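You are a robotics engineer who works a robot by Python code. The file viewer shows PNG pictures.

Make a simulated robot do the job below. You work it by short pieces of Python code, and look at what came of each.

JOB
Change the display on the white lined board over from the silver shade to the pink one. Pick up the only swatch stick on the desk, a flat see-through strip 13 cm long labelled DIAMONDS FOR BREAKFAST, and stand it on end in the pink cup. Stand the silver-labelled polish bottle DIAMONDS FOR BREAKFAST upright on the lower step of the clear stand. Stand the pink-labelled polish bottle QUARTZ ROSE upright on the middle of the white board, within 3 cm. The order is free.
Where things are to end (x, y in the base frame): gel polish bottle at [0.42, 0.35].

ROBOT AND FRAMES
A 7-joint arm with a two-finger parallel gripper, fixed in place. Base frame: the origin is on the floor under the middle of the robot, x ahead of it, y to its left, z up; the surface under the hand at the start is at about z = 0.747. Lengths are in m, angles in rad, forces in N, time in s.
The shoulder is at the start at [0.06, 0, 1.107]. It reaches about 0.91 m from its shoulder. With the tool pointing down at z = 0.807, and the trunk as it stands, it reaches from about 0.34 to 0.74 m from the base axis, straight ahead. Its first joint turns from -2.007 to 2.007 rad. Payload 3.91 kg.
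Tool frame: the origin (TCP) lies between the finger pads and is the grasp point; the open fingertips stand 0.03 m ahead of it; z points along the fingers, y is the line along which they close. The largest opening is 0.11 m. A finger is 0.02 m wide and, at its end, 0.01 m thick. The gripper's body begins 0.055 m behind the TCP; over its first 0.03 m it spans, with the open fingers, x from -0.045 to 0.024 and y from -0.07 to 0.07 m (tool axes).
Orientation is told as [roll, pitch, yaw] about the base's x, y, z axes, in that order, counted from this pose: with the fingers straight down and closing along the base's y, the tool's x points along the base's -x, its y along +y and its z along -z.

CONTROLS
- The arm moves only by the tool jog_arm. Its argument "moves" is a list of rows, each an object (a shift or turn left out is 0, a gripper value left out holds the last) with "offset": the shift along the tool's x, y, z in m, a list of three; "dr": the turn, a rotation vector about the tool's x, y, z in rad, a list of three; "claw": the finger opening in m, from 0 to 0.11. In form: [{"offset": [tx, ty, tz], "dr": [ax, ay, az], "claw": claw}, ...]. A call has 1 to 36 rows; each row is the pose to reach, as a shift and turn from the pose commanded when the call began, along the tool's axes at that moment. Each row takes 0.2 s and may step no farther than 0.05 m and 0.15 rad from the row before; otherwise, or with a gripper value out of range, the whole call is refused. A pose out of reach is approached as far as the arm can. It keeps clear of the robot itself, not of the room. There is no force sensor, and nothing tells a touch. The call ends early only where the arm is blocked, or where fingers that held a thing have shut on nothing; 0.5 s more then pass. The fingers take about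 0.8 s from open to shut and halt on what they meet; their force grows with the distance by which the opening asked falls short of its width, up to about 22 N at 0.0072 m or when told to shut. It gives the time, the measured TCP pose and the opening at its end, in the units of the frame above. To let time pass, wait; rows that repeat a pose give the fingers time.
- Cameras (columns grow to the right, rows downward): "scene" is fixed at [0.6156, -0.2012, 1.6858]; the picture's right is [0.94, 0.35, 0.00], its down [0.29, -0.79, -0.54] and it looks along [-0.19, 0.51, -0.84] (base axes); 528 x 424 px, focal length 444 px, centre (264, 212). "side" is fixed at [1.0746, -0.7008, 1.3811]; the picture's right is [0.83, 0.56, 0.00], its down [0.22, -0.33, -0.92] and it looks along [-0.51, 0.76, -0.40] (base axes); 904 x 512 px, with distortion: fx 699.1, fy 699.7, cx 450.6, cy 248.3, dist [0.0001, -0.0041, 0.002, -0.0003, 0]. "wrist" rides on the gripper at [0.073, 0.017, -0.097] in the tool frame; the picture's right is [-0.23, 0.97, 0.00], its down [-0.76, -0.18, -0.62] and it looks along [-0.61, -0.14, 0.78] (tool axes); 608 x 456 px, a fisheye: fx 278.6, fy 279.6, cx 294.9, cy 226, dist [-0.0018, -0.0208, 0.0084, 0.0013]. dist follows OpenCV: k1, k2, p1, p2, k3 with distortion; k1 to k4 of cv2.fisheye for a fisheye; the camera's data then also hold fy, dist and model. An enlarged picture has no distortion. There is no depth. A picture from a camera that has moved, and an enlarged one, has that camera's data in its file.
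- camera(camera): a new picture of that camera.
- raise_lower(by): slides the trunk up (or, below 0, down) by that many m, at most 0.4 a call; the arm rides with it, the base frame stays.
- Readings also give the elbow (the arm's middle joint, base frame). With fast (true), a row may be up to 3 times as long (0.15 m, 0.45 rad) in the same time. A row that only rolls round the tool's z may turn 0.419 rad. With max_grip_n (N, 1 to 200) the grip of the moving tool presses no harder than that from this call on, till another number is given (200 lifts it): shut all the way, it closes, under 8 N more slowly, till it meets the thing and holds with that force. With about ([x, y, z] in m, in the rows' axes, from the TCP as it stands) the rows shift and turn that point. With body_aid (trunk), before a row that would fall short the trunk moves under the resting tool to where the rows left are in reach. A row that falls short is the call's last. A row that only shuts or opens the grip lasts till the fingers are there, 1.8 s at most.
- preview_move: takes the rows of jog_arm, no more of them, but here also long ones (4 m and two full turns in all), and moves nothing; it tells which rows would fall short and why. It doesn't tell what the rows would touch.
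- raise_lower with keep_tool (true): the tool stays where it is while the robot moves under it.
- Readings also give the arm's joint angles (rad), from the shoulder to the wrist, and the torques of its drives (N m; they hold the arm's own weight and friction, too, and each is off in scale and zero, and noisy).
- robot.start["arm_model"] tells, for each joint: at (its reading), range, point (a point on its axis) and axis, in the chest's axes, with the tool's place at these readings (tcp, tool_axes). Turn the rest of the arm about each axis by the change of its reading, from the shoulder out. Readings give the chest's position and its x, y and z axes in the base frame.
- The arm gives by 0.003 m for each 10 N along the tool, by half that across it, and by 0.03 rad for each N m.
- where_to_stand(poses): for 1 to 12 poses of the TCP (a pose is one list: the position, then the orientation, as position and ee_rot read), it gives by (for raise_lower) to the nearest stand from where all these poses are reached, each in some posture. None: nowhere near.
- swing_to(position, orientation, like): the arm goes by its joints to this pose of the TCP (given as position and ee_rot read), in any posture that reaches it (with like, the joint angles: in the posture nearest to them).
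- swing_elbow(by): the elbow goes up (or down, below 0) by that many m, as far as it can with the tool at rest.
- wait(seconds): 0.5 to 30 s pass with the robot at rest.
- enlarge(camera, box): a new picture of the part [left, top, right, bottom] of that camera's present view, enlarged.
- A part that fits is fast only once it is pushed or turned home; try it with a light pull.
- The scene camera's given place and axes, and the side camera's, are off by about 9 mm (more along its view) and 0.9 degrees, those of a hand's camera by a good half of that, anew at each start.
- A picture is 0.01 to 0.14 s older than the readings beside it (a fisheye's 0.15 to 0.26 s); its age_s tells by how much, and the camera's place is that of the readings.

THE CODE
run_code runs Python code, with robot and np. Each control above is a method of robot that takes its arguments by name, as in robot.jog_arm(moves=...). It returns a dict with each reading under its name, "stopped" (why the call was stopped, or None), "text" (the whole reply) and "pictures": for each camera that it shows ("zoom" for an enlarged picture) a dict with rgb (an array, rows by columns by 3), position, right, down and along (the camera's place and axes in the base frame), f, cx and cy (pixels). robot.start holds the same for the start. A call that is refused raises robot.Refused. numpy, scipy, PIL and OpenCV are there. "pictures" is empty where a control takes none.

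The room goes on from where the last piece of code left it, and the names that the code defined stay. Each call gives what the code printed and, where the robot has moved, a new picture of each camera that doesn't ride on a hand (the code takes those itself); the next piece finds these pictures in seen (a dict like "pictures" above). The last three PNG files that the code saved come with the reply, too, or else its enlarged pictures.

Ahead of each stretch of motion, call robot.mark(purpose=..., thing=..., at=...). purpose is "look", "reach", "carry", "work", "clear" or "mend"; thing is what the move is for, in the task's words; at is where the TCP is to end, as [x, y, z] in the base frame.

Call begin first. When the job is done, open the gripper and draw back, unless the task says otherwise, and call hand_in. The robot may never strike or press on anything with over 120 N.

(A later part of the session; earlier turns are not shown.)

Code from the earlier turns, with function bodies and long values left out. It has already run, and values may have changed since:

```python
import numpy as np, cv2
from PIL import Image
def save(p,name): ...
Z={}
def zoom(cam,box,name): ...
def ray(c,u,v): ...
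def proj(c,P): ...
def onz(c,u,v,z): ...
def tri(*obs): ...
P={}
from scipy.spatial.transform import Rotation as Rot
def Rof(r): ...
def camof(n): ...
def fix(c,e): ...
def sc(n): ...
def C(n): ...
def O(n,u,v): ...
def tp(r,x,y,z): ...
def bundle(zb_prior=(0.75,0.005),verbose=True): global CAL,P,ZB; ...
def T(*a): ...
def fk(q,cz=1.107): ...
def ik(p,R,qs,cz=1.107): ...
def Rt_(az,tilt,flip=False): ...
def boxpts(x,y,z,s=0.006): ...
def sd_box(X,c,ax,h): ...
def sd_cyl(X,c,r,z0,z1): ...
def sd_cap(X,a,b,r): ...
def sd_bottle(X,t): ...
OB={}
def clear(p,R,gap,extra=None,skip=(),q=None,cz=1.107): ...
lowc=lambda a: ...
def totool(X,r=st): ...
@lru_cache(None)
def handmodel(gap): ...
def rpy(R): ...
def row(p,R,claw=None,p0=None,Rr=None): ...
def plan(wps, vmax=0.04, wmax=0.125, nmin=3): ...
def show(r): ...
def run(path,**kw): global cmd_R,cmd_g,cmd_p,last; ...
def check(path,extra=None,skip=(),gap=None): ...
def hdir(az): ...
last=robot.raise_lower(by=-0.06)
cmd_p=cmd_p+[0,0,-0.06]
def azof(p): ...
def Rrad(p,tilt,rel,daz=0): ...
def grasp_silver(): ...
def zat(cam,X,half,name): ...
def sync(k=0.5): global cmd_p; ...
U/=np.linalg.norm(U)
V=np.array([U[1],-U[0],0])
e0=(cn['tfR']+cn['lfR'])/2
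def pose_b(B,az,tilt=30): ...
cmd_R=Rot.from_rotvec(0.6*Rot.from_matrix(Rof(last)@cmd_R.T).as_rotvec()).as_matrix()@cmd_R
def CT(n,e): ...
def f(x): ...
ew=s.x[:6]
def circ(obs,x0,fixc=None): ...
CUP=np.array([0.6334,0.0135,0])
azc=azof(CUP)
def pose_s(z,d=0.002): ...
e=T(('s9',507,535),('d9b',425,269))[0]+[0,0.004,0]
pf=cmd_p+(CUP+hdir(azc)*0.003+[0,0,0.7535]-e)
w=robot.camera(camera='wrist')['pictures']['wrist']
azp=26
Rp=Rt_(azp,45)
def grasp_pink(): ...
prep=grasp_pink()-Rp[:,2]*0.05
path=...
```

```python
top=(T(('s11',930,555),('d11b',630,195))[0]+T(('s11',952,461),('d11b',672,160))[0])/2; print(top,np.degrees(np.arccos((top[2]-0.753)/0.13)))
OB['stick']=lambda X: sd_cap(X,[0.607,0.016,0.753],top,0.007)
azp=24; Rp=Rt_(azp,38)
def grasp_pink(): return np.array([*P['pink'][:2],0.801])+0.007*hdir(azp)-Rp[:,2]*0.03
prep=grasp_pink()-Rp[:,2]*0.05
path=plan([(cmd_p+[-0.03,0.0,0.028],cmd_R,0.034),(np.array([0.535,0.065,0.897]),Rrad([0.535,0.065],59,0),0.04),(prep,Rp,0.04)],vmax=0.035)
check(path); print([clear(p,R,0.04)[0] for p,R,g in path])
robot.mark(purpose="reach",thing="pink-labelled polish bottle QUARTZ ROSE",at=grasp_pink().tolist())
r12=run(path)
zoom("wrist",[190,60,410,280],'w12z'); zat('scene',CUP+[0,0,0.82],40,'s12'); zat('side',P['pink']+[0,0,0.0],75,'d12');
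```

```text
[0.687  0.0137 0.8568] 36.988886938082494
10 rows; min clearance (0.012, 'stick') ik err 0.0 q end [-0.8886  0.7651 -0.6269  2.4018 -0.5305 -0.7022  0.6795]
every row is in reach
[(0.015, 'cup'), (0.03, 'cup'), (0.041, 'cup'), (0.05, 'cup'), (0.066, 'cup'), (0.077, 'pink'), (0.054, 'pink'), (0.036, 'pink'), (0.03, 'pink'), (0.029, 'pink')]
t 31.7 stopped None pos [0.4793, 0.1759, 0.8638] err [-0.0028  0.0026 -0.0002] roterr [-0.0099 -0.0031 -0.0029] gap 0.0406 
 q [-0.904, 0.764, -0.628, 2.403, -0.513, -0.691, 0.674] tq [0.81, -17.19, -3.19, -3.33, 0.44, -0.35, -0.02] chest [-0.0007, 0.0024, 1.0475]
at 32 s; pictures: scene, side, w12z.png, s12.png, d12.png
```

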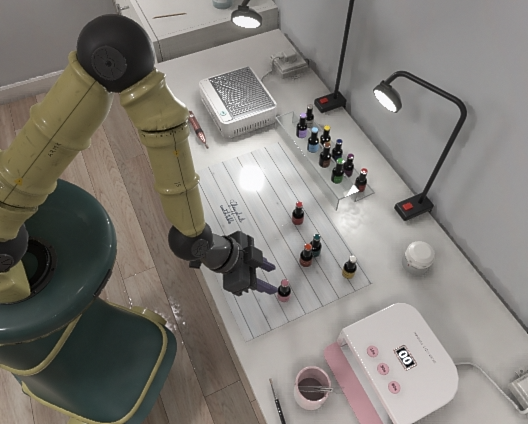

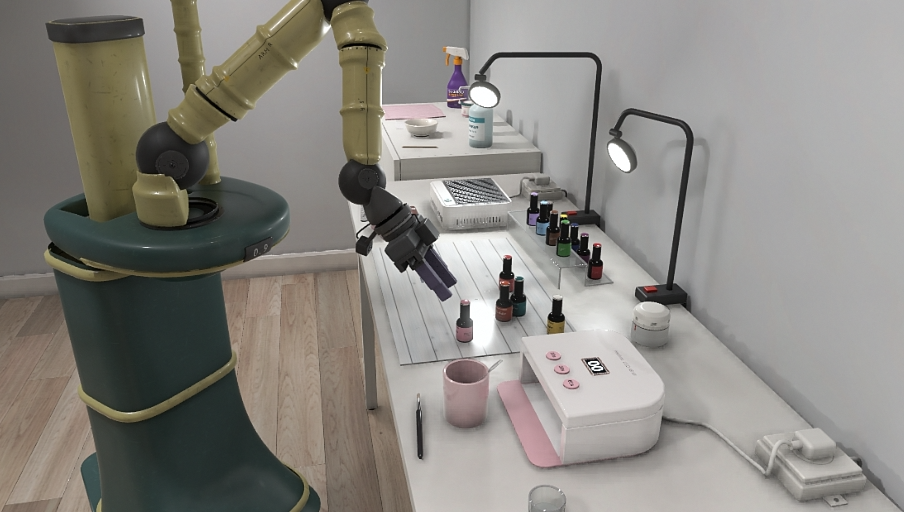

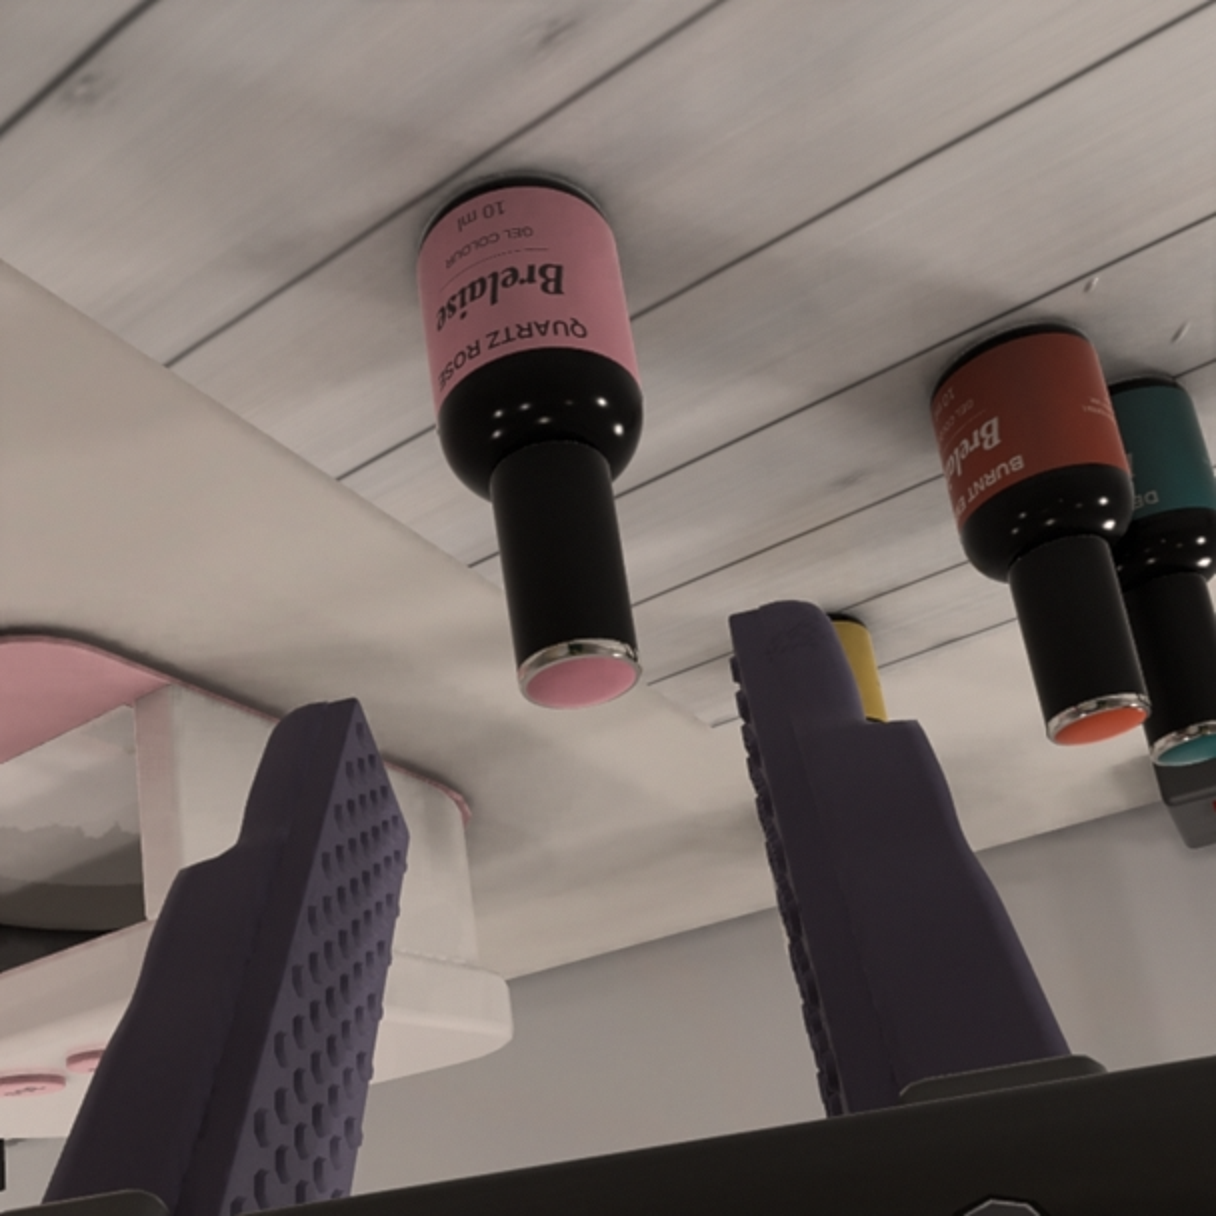

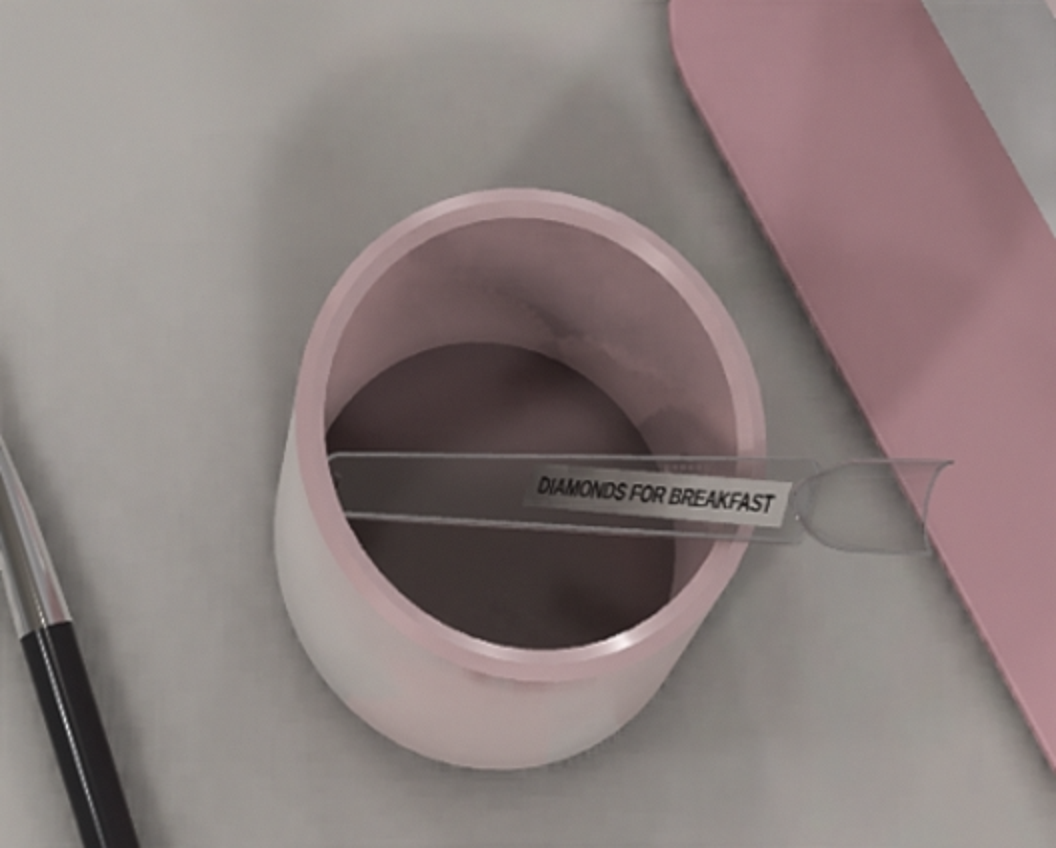

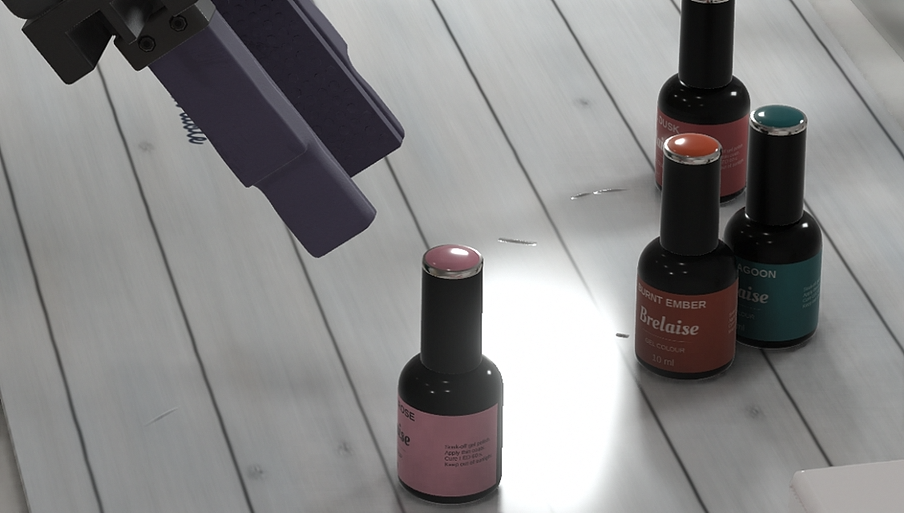

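```python
o,d=ray(CT('w12z',ew),580/2,682/2); Xr=totool(P['pink'],r12); Xw=o+d*((Xr-o)@d); print(Xr,Xw)
sync(1.0); cmd_R=Rot.from_rotvec(0.7*Rot.from_matrix(Rof(last)@cmd_R.T).as_rotvec()).as_matrix()@cmd_R
corr=Rof(r12)@np.array([0,Xw[1]-Xr[1],0]); gp=grasp_pink()+corr; print(corr)
if np.linalg.norm(Xw-Xr)<0.006:
    robot.mark(purpose="reach",thing="pink-labelled polish bottle QUARTZ ROSE",at=gp.tolist())
    r=run(plan([(gp,Rp,0.034)],vmax=0.02))
    if np.linalg.norm(np.array(r['position'])-gp)<0.004 and not r['stopped']:
        r13=run([(gp,Rp,0.0)],max_grip_n=15)
    zoom("wrist",[190,60,410,280],'w13z'); zat('side',P['pink']+[0,0,-0.02],75,'d13')
```

```text
[-0.0091 -0.0029  0.0595] [-0.0095  0.0005  0.0597]
[-0.0014  0.0031 -0.    ]
t 33.0 stopped None pos [0.5123, 0.1888, 0.8237] err [ 0.0035 -0.0002 -0.0009] roterr [ 0.0033  0.0061 -0.0016] gap 0.0355 
 q [-0.843, 0.895, -0.567, 2.272, -0.496, -0.703, 0.705] tq [0.79, -18.59, -4.15, -3.47, 0.51, -0.47, -0.07] chest [-0.0005, 0.0023, 1.0475]
t 34.5 stopped None pos [0.5123, 0.1885, 0.8237] err [ 0.0035 -0.0005 -0.0009] roterr [ 0.003   0.0049 -0.0022] gap 0.0167 
 q [-0.845, 0.894, -0.567, 2.274, -0.496, -0.703, 0.703] tq [0.71, -18.2, -4.11, -3.45, 0.46, -0.4, -0.07] chest [-0.0007, 0.0023, 1.0475]
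at 35 s; pictures: scene, side, w13z.png, d13.png
```

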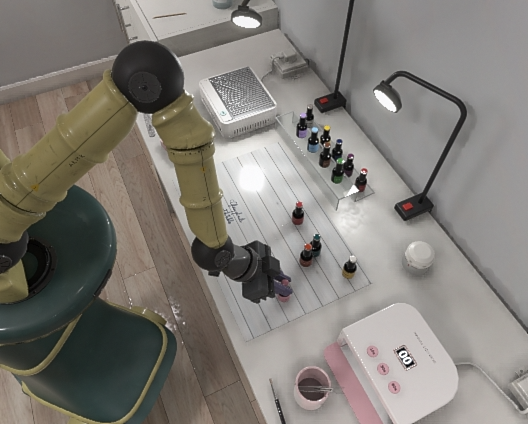

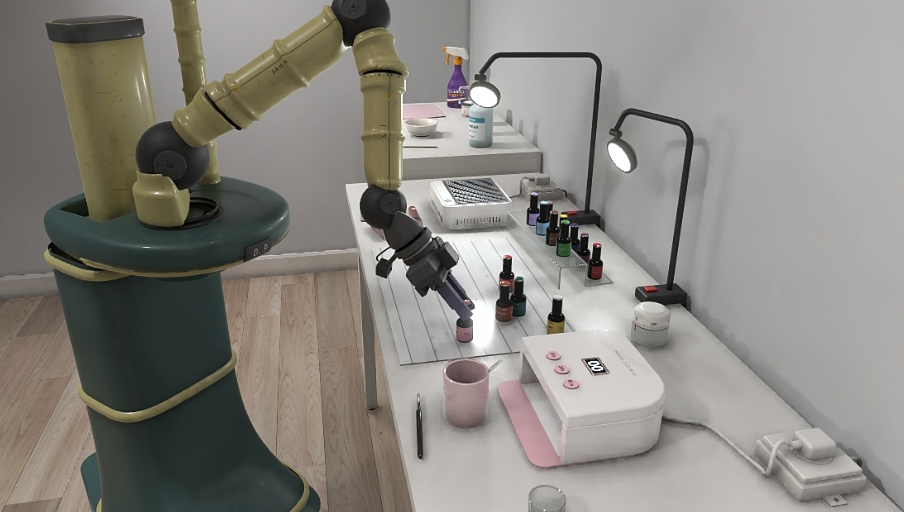

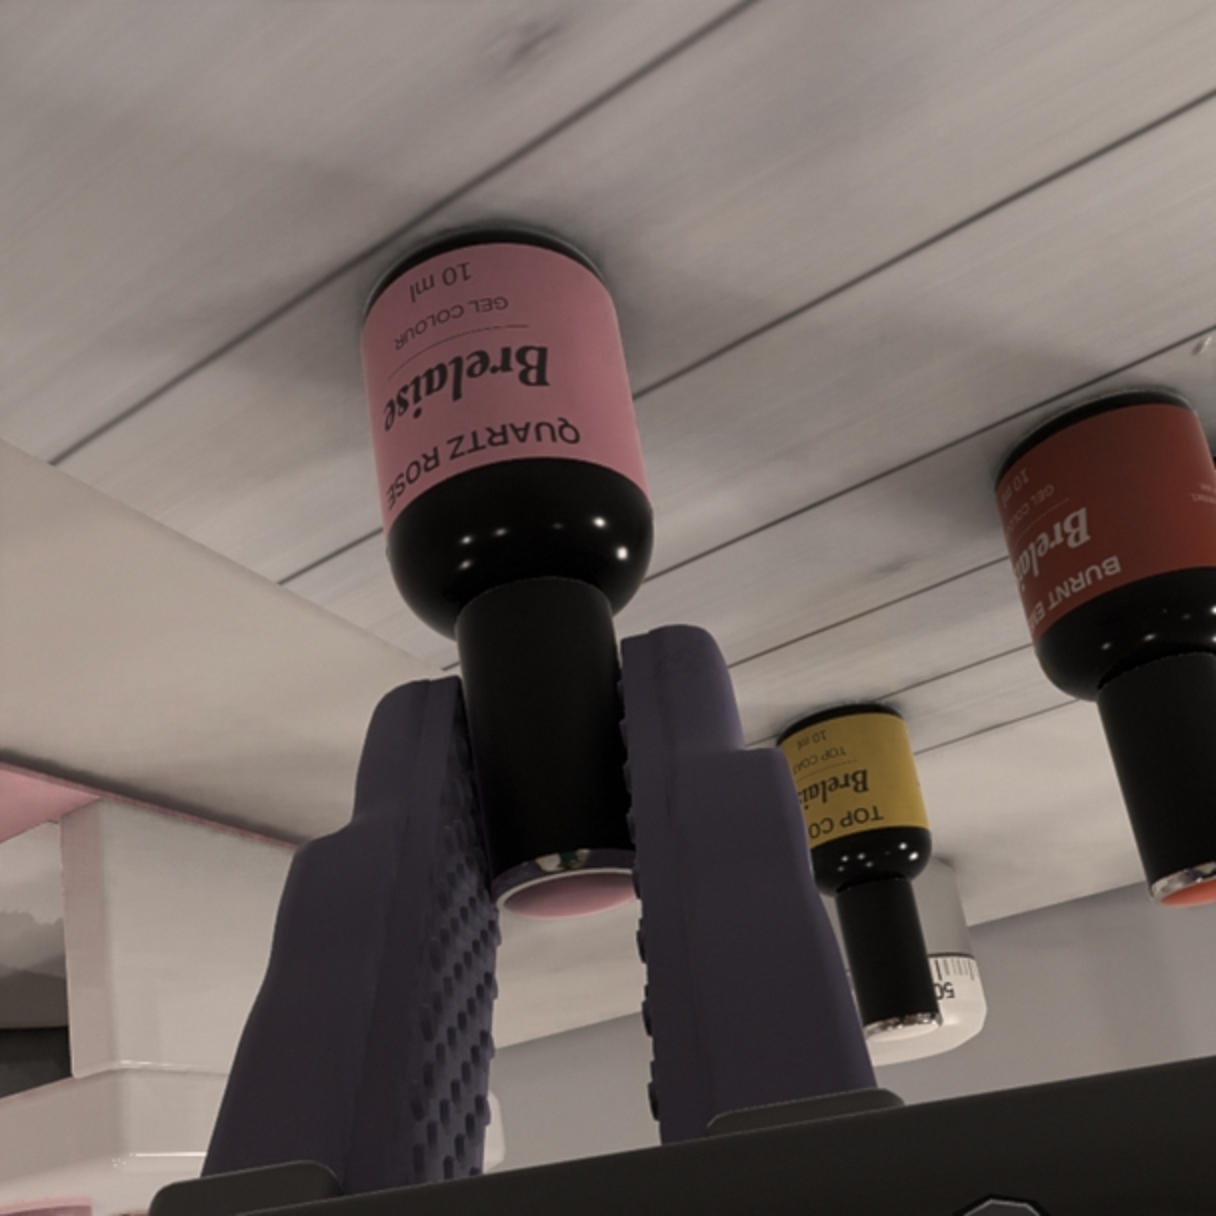

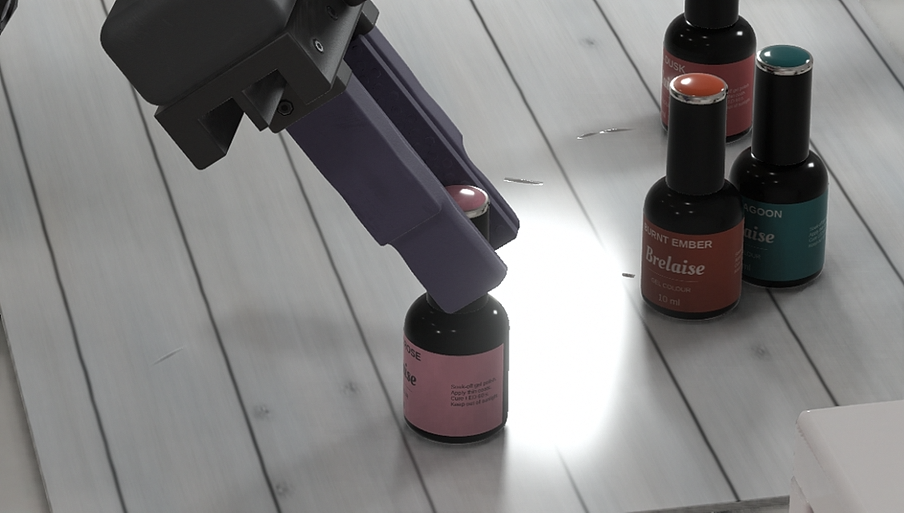

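```python
sync(0.8); cmd_R=Rot.from_rotvec(0.6*Rot.from_matrix(Rof(last)@cmd_R.T).as_rotvec()).as_matrix()@cmd_R
del OB['pink']
mid=np.mean([onz(*O('s_board',u,v),ZB) for u,v in [(133,190),(543,46),(905,590),(415,815)]],0); print('board middle',mid)
S=np.array([*P['pink'][:2],ZB]); D=np.array([0.420,0.349,ZB]); pb=cmd_R.T@(S-cmd_p); Rg=cmd_R.copy()
def pose_p(B,da):
    R=Rot.from_euler('z',da,degrees=True).as_matrix()@Rg; return B-R@pb,R
pbot=np.array([[*(cmd_R.T@(S+[0,0,h]-cmd_p)),.015] for h in (.015,.03,.045)])
path=plan([(*pose_p(S+[0,0,.018],0),0),(*pose_p(S+(D-S)*.25+[0,0,.04],4),0),(*pose_p(S+(D-S)*.8+[0,0,.04],12),0),(*pose_p(D+[0,0,.018],14),0),(*pose_p(D+[0,0,0.0003],14),0)],vmax=0.022)
check(path,pbot,skip=('desk',))
robot.mark(purpose="carry",thing="pink-labelled polish bottle QUARTZ ROSE",at=path[-1][0].tolist())
r14=run(path); print('z at pick',r13['position'][2],'now',r14['position'][2])
zoom("wrist",[190,60,410,280],'w14z'); zat('side',D+[0,0,0.04],60,'d14'); zat('scene',D+[0,0,0.04],40,'s14');
```

```text
board middle [0.4202 0.3484 0.7495]
13 rows; min clearance (0.044, 'orange') ik err 0.0 q end [-1.231   0.8781 -0.5178  2.261  -0.3184 -0.6073  0.6772]
every row is in reach
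t 37.5 stopped None pos [0.4106, 0.3449, 0.8235] err [-0.0011 -0.0001 -0.0007] roterr [0.0063 0.0002 0.0012] gap 0.0167 
 q [-1.236, 0.881, -0.527, 2.265, -0.328, -0.62, 0.691] tq [0.74, -18.81, -3.74, -3.43, 0.49, -0.42, -0.02] chest [-0.0007, 0.0023, 1.0475]
z at pick 0.8237 now 0.8235
at 38 s; pictures: scene, side, w14z.png, d14.png, s14.png
```

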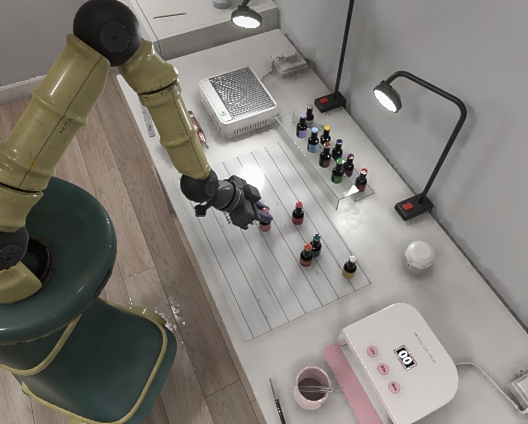

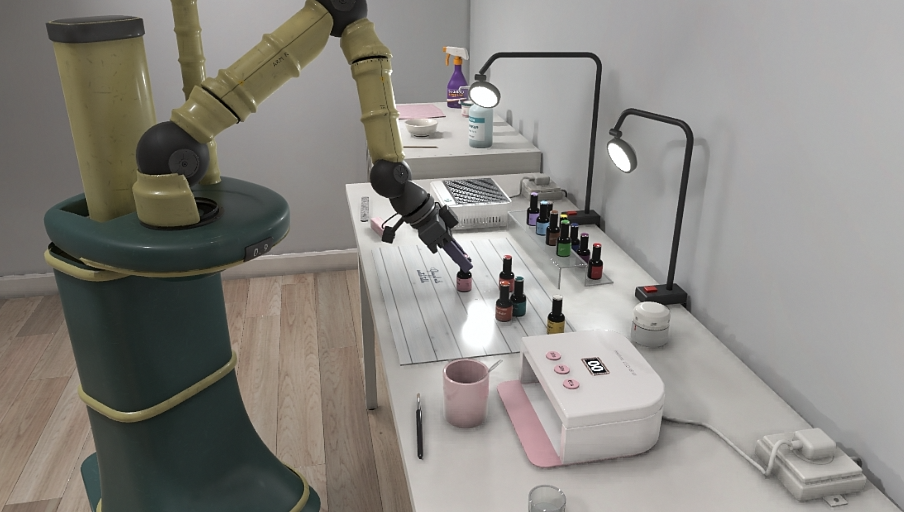

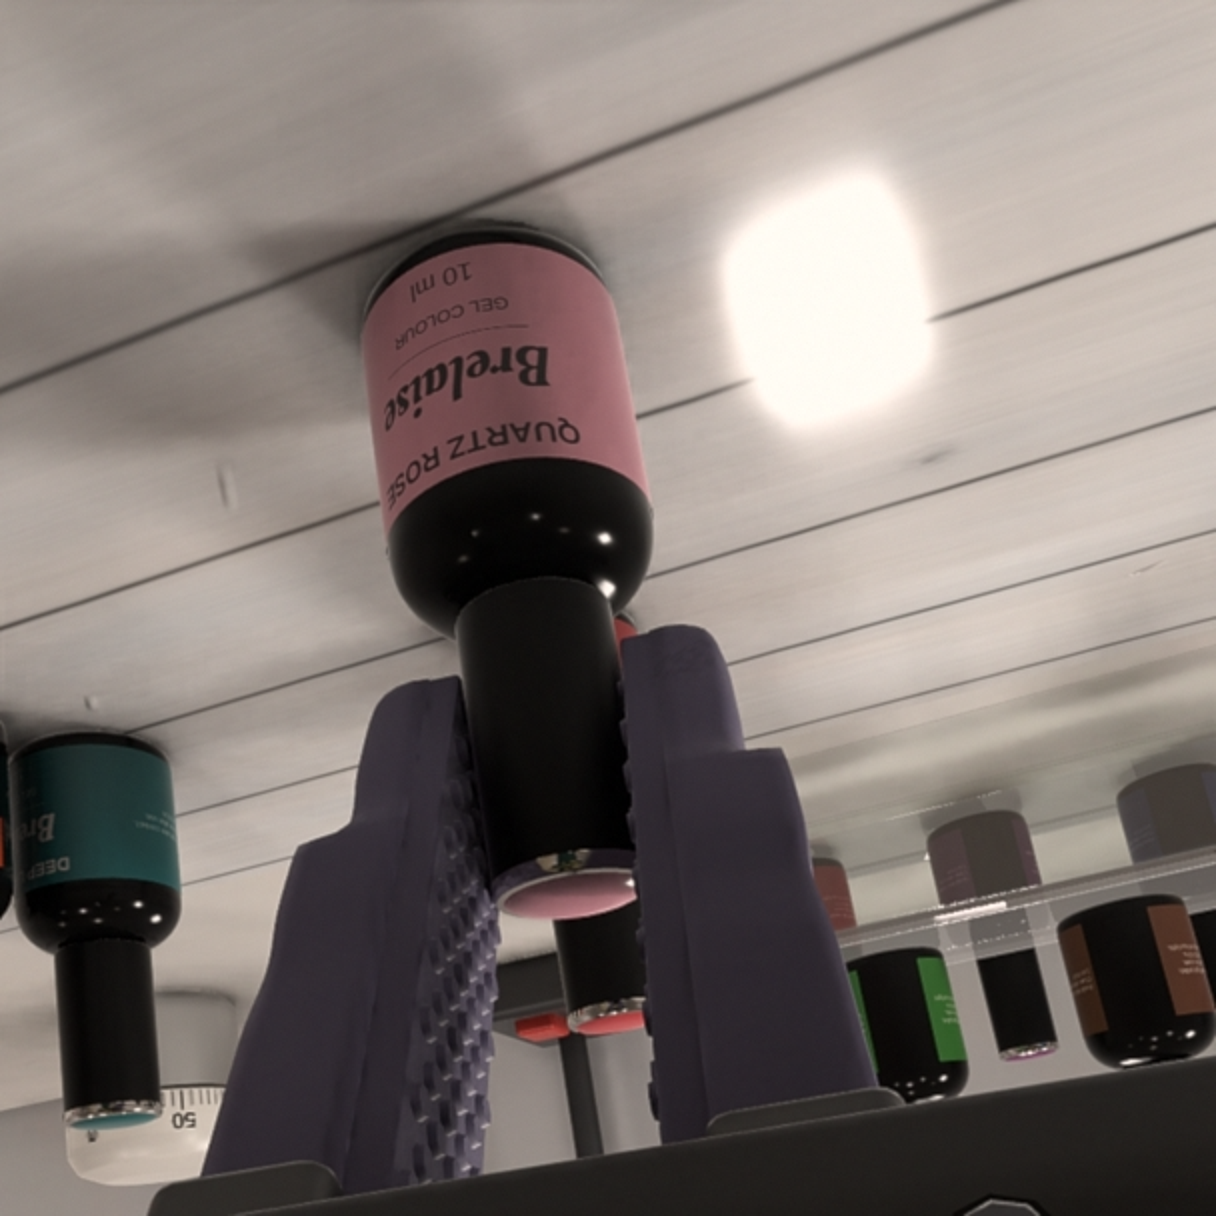

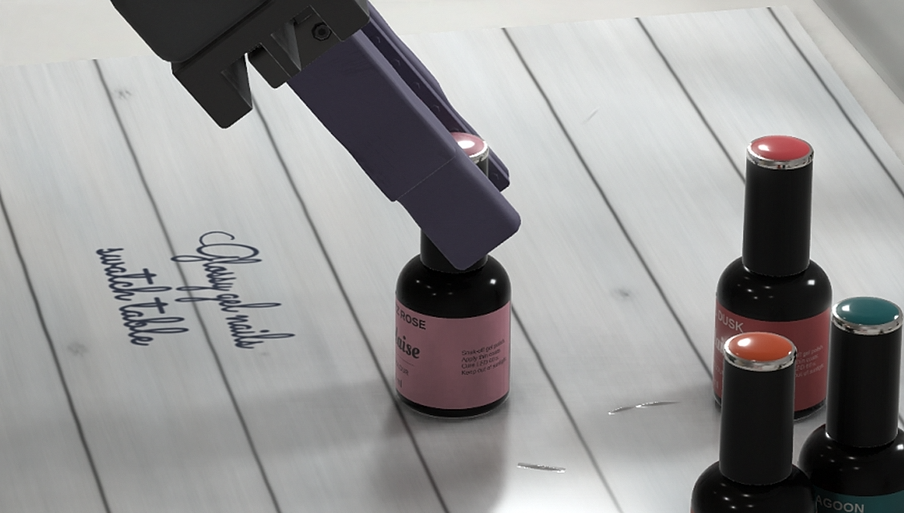

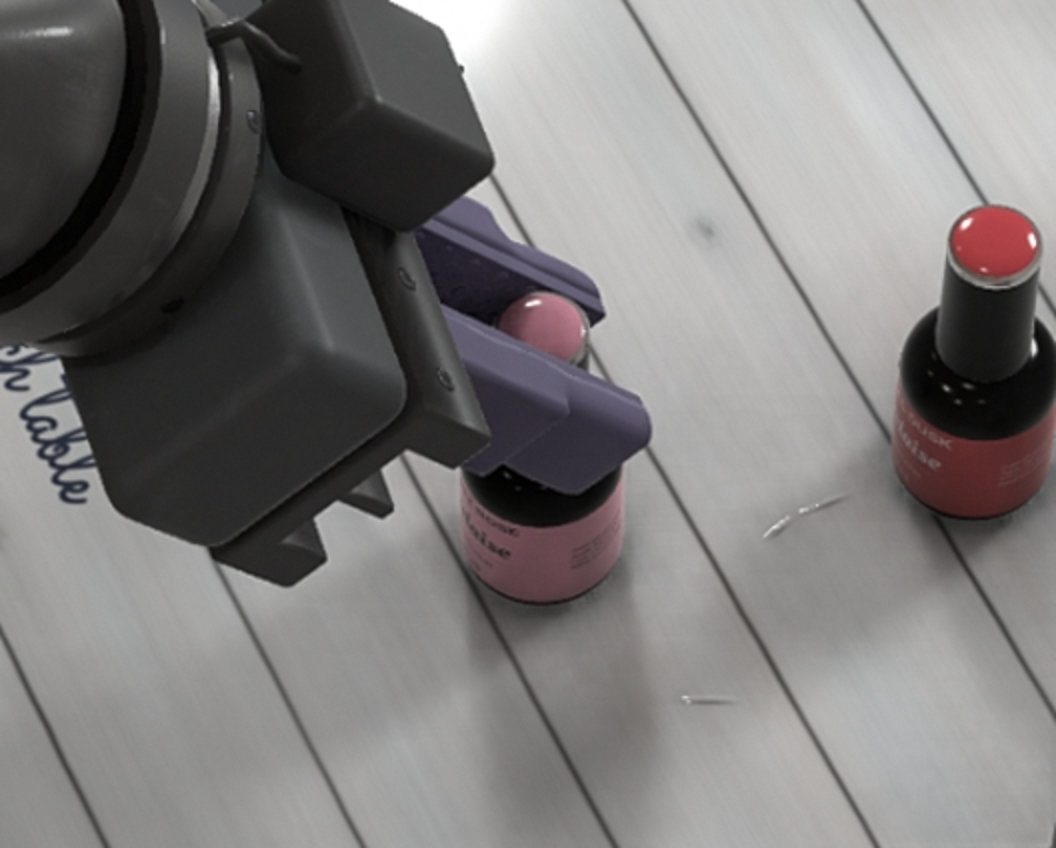

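```python
pe=cmd_p+[-0.035,-0.028,0.13]
robot.mark(purpose="clear",thing="pink-labelled polish bottle QUARTZ ROSE",at=pe.tolist())
run([(cmd_p,cmd_R,0.045)])
path=plan([(cmd_p+[-0.015,-0.012,0.04],cmd_R,0.06),(pe,cmd_R,0.08)],vmax=0.03); check(path)
run(path)
zoom("scene",[200,90,400,330],'sf'); zoom("side",[420,180,640,320],'df'); zoom("side",[420,340,520,440],'dcf');
```

```text
t 38.1 stopped None pos [0.4109, 0.345, 0.823] err [-0.0008  0.     -0.0012] roterr [-0.0012 -0.0018  0.0007] gap 0.0445 
 q [-1.239, 0.883, -0.529, 2.262, -0.326, -0.613, 0.689] tq [0.98, -18.63, -3.69, -3.18, 0.39, -0.54, -0.03] chest [-0.0005, 0.0023, 1.0475]
7 rows; min clearance (0.055, 'desk') ik err 0.0 q end [-1.3414  0.4461 -0.6108  2.4033 -0.4157 -0.3239  0.643 ]
every row is in reach
t 40.1 stopped None pos [0.376, 0.3163, 0.9505] err [-0.0007 -0.0007 -0.0037] roterr [ 0.0013 -0.0012  0.0016] gap 0.0808 
 q [-1.34, 0.454, -0.613, 2.407, -0.414, -0.339, 0.641] tq [0.7, -12.75, -1.79, -5.67, 0.43, -0.56, -0.11] chest [0.0014, 0.0001, 1.0469]
at 40 s; pictures: scene, side, sf.png, df.png, dcf.png
```

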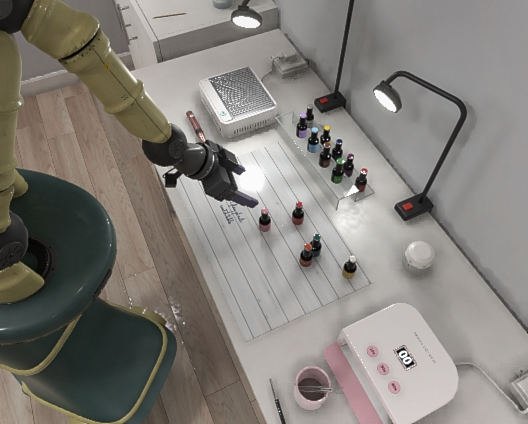

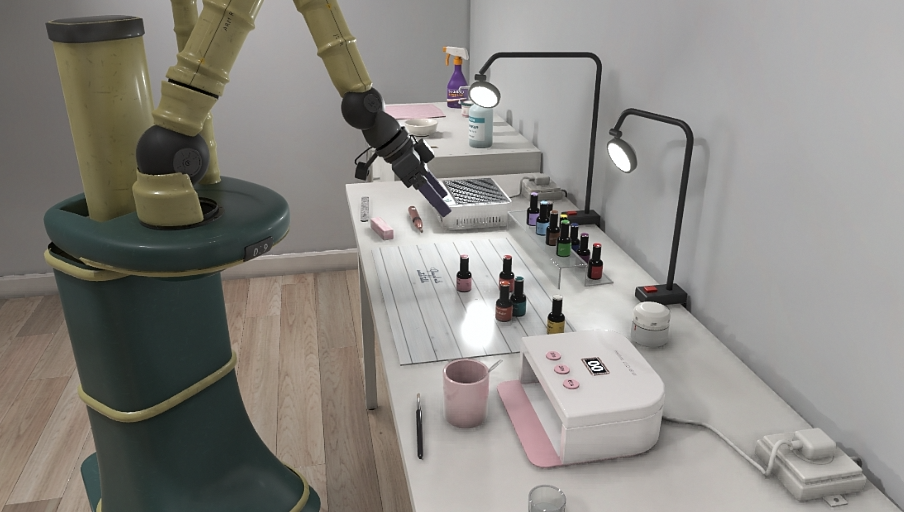

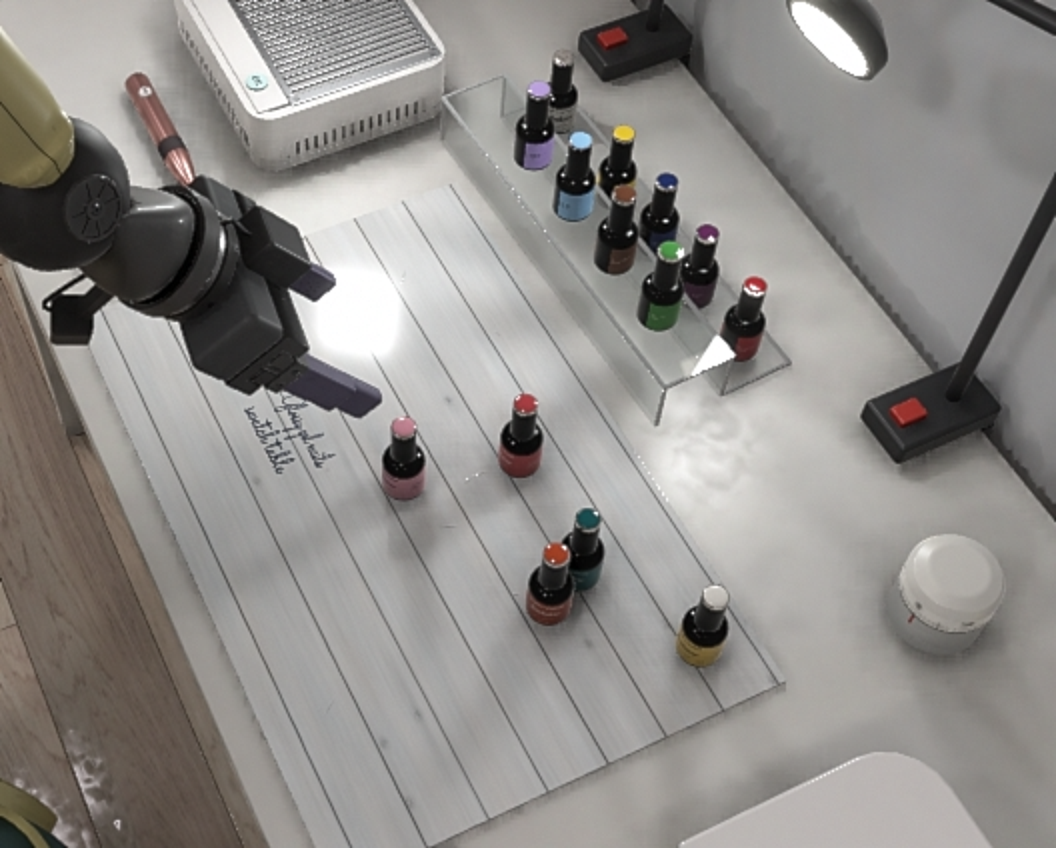

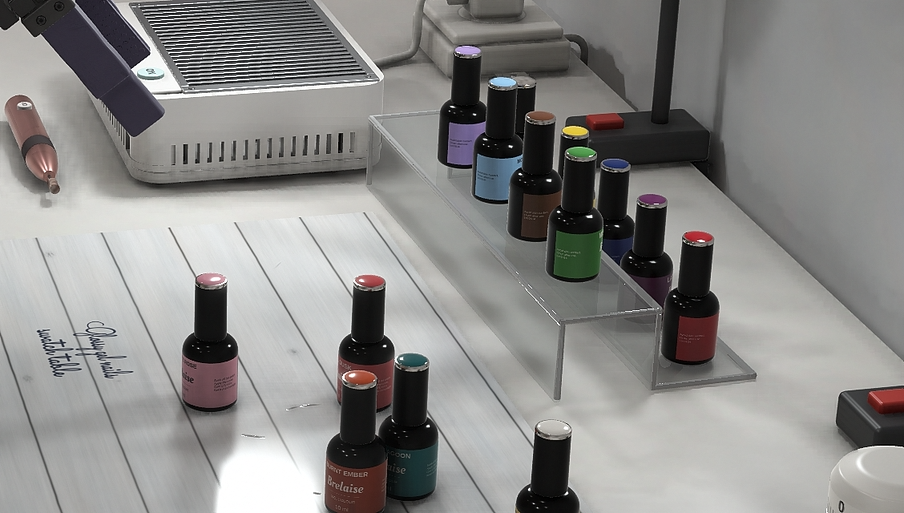

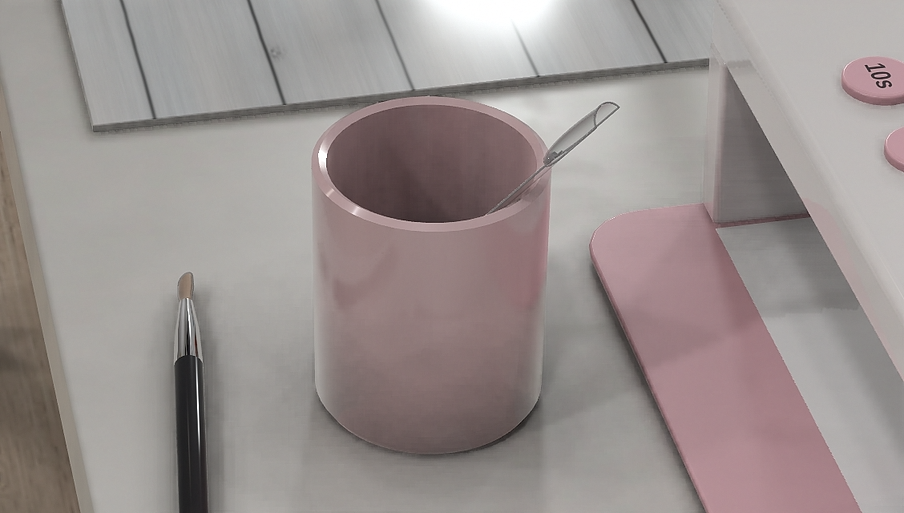

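```python
pk=T(('sf',404,427),('df',211,279))[0]; sv=T(('sf',563,58),('df',522,80))[0]
print('pink',pk,'off middle',np.linalg.norm(pk[:2]-[0.42,0.35]))
print('silver',sv,'from step end',-(sv-e0)@U,'off step centre line',(sv-e0)@V)
for k,a,b in [('lilac',(539,90),(467,50)),('red',(526,403),(370,281)),('yellow',(624,133),(575,131)),('orange',(556,554),(360,377))]: print(k,T(('sf',*a),('df',*b))[0]-P[k])
```

```text
pink [0.4205 0.348  0.823 ] off middle 0.002098390166995254
silver [0.4225 0.7169 0.8241] from step end 0.032142141819471115 off step centre line 0.0010714552762582303
lilac [ 0.0011 -0.0026  0.0013]
red [ 0.      0.0005 -0.0004]
yellow [ 0.0004 -0.0008  0.0005]
orange [ 0.0002 -0.0005  0.0009]
at 40 s; pictures: none, as the robot has not moved
```

Request:
hand_in()

```text
Handed in.
```

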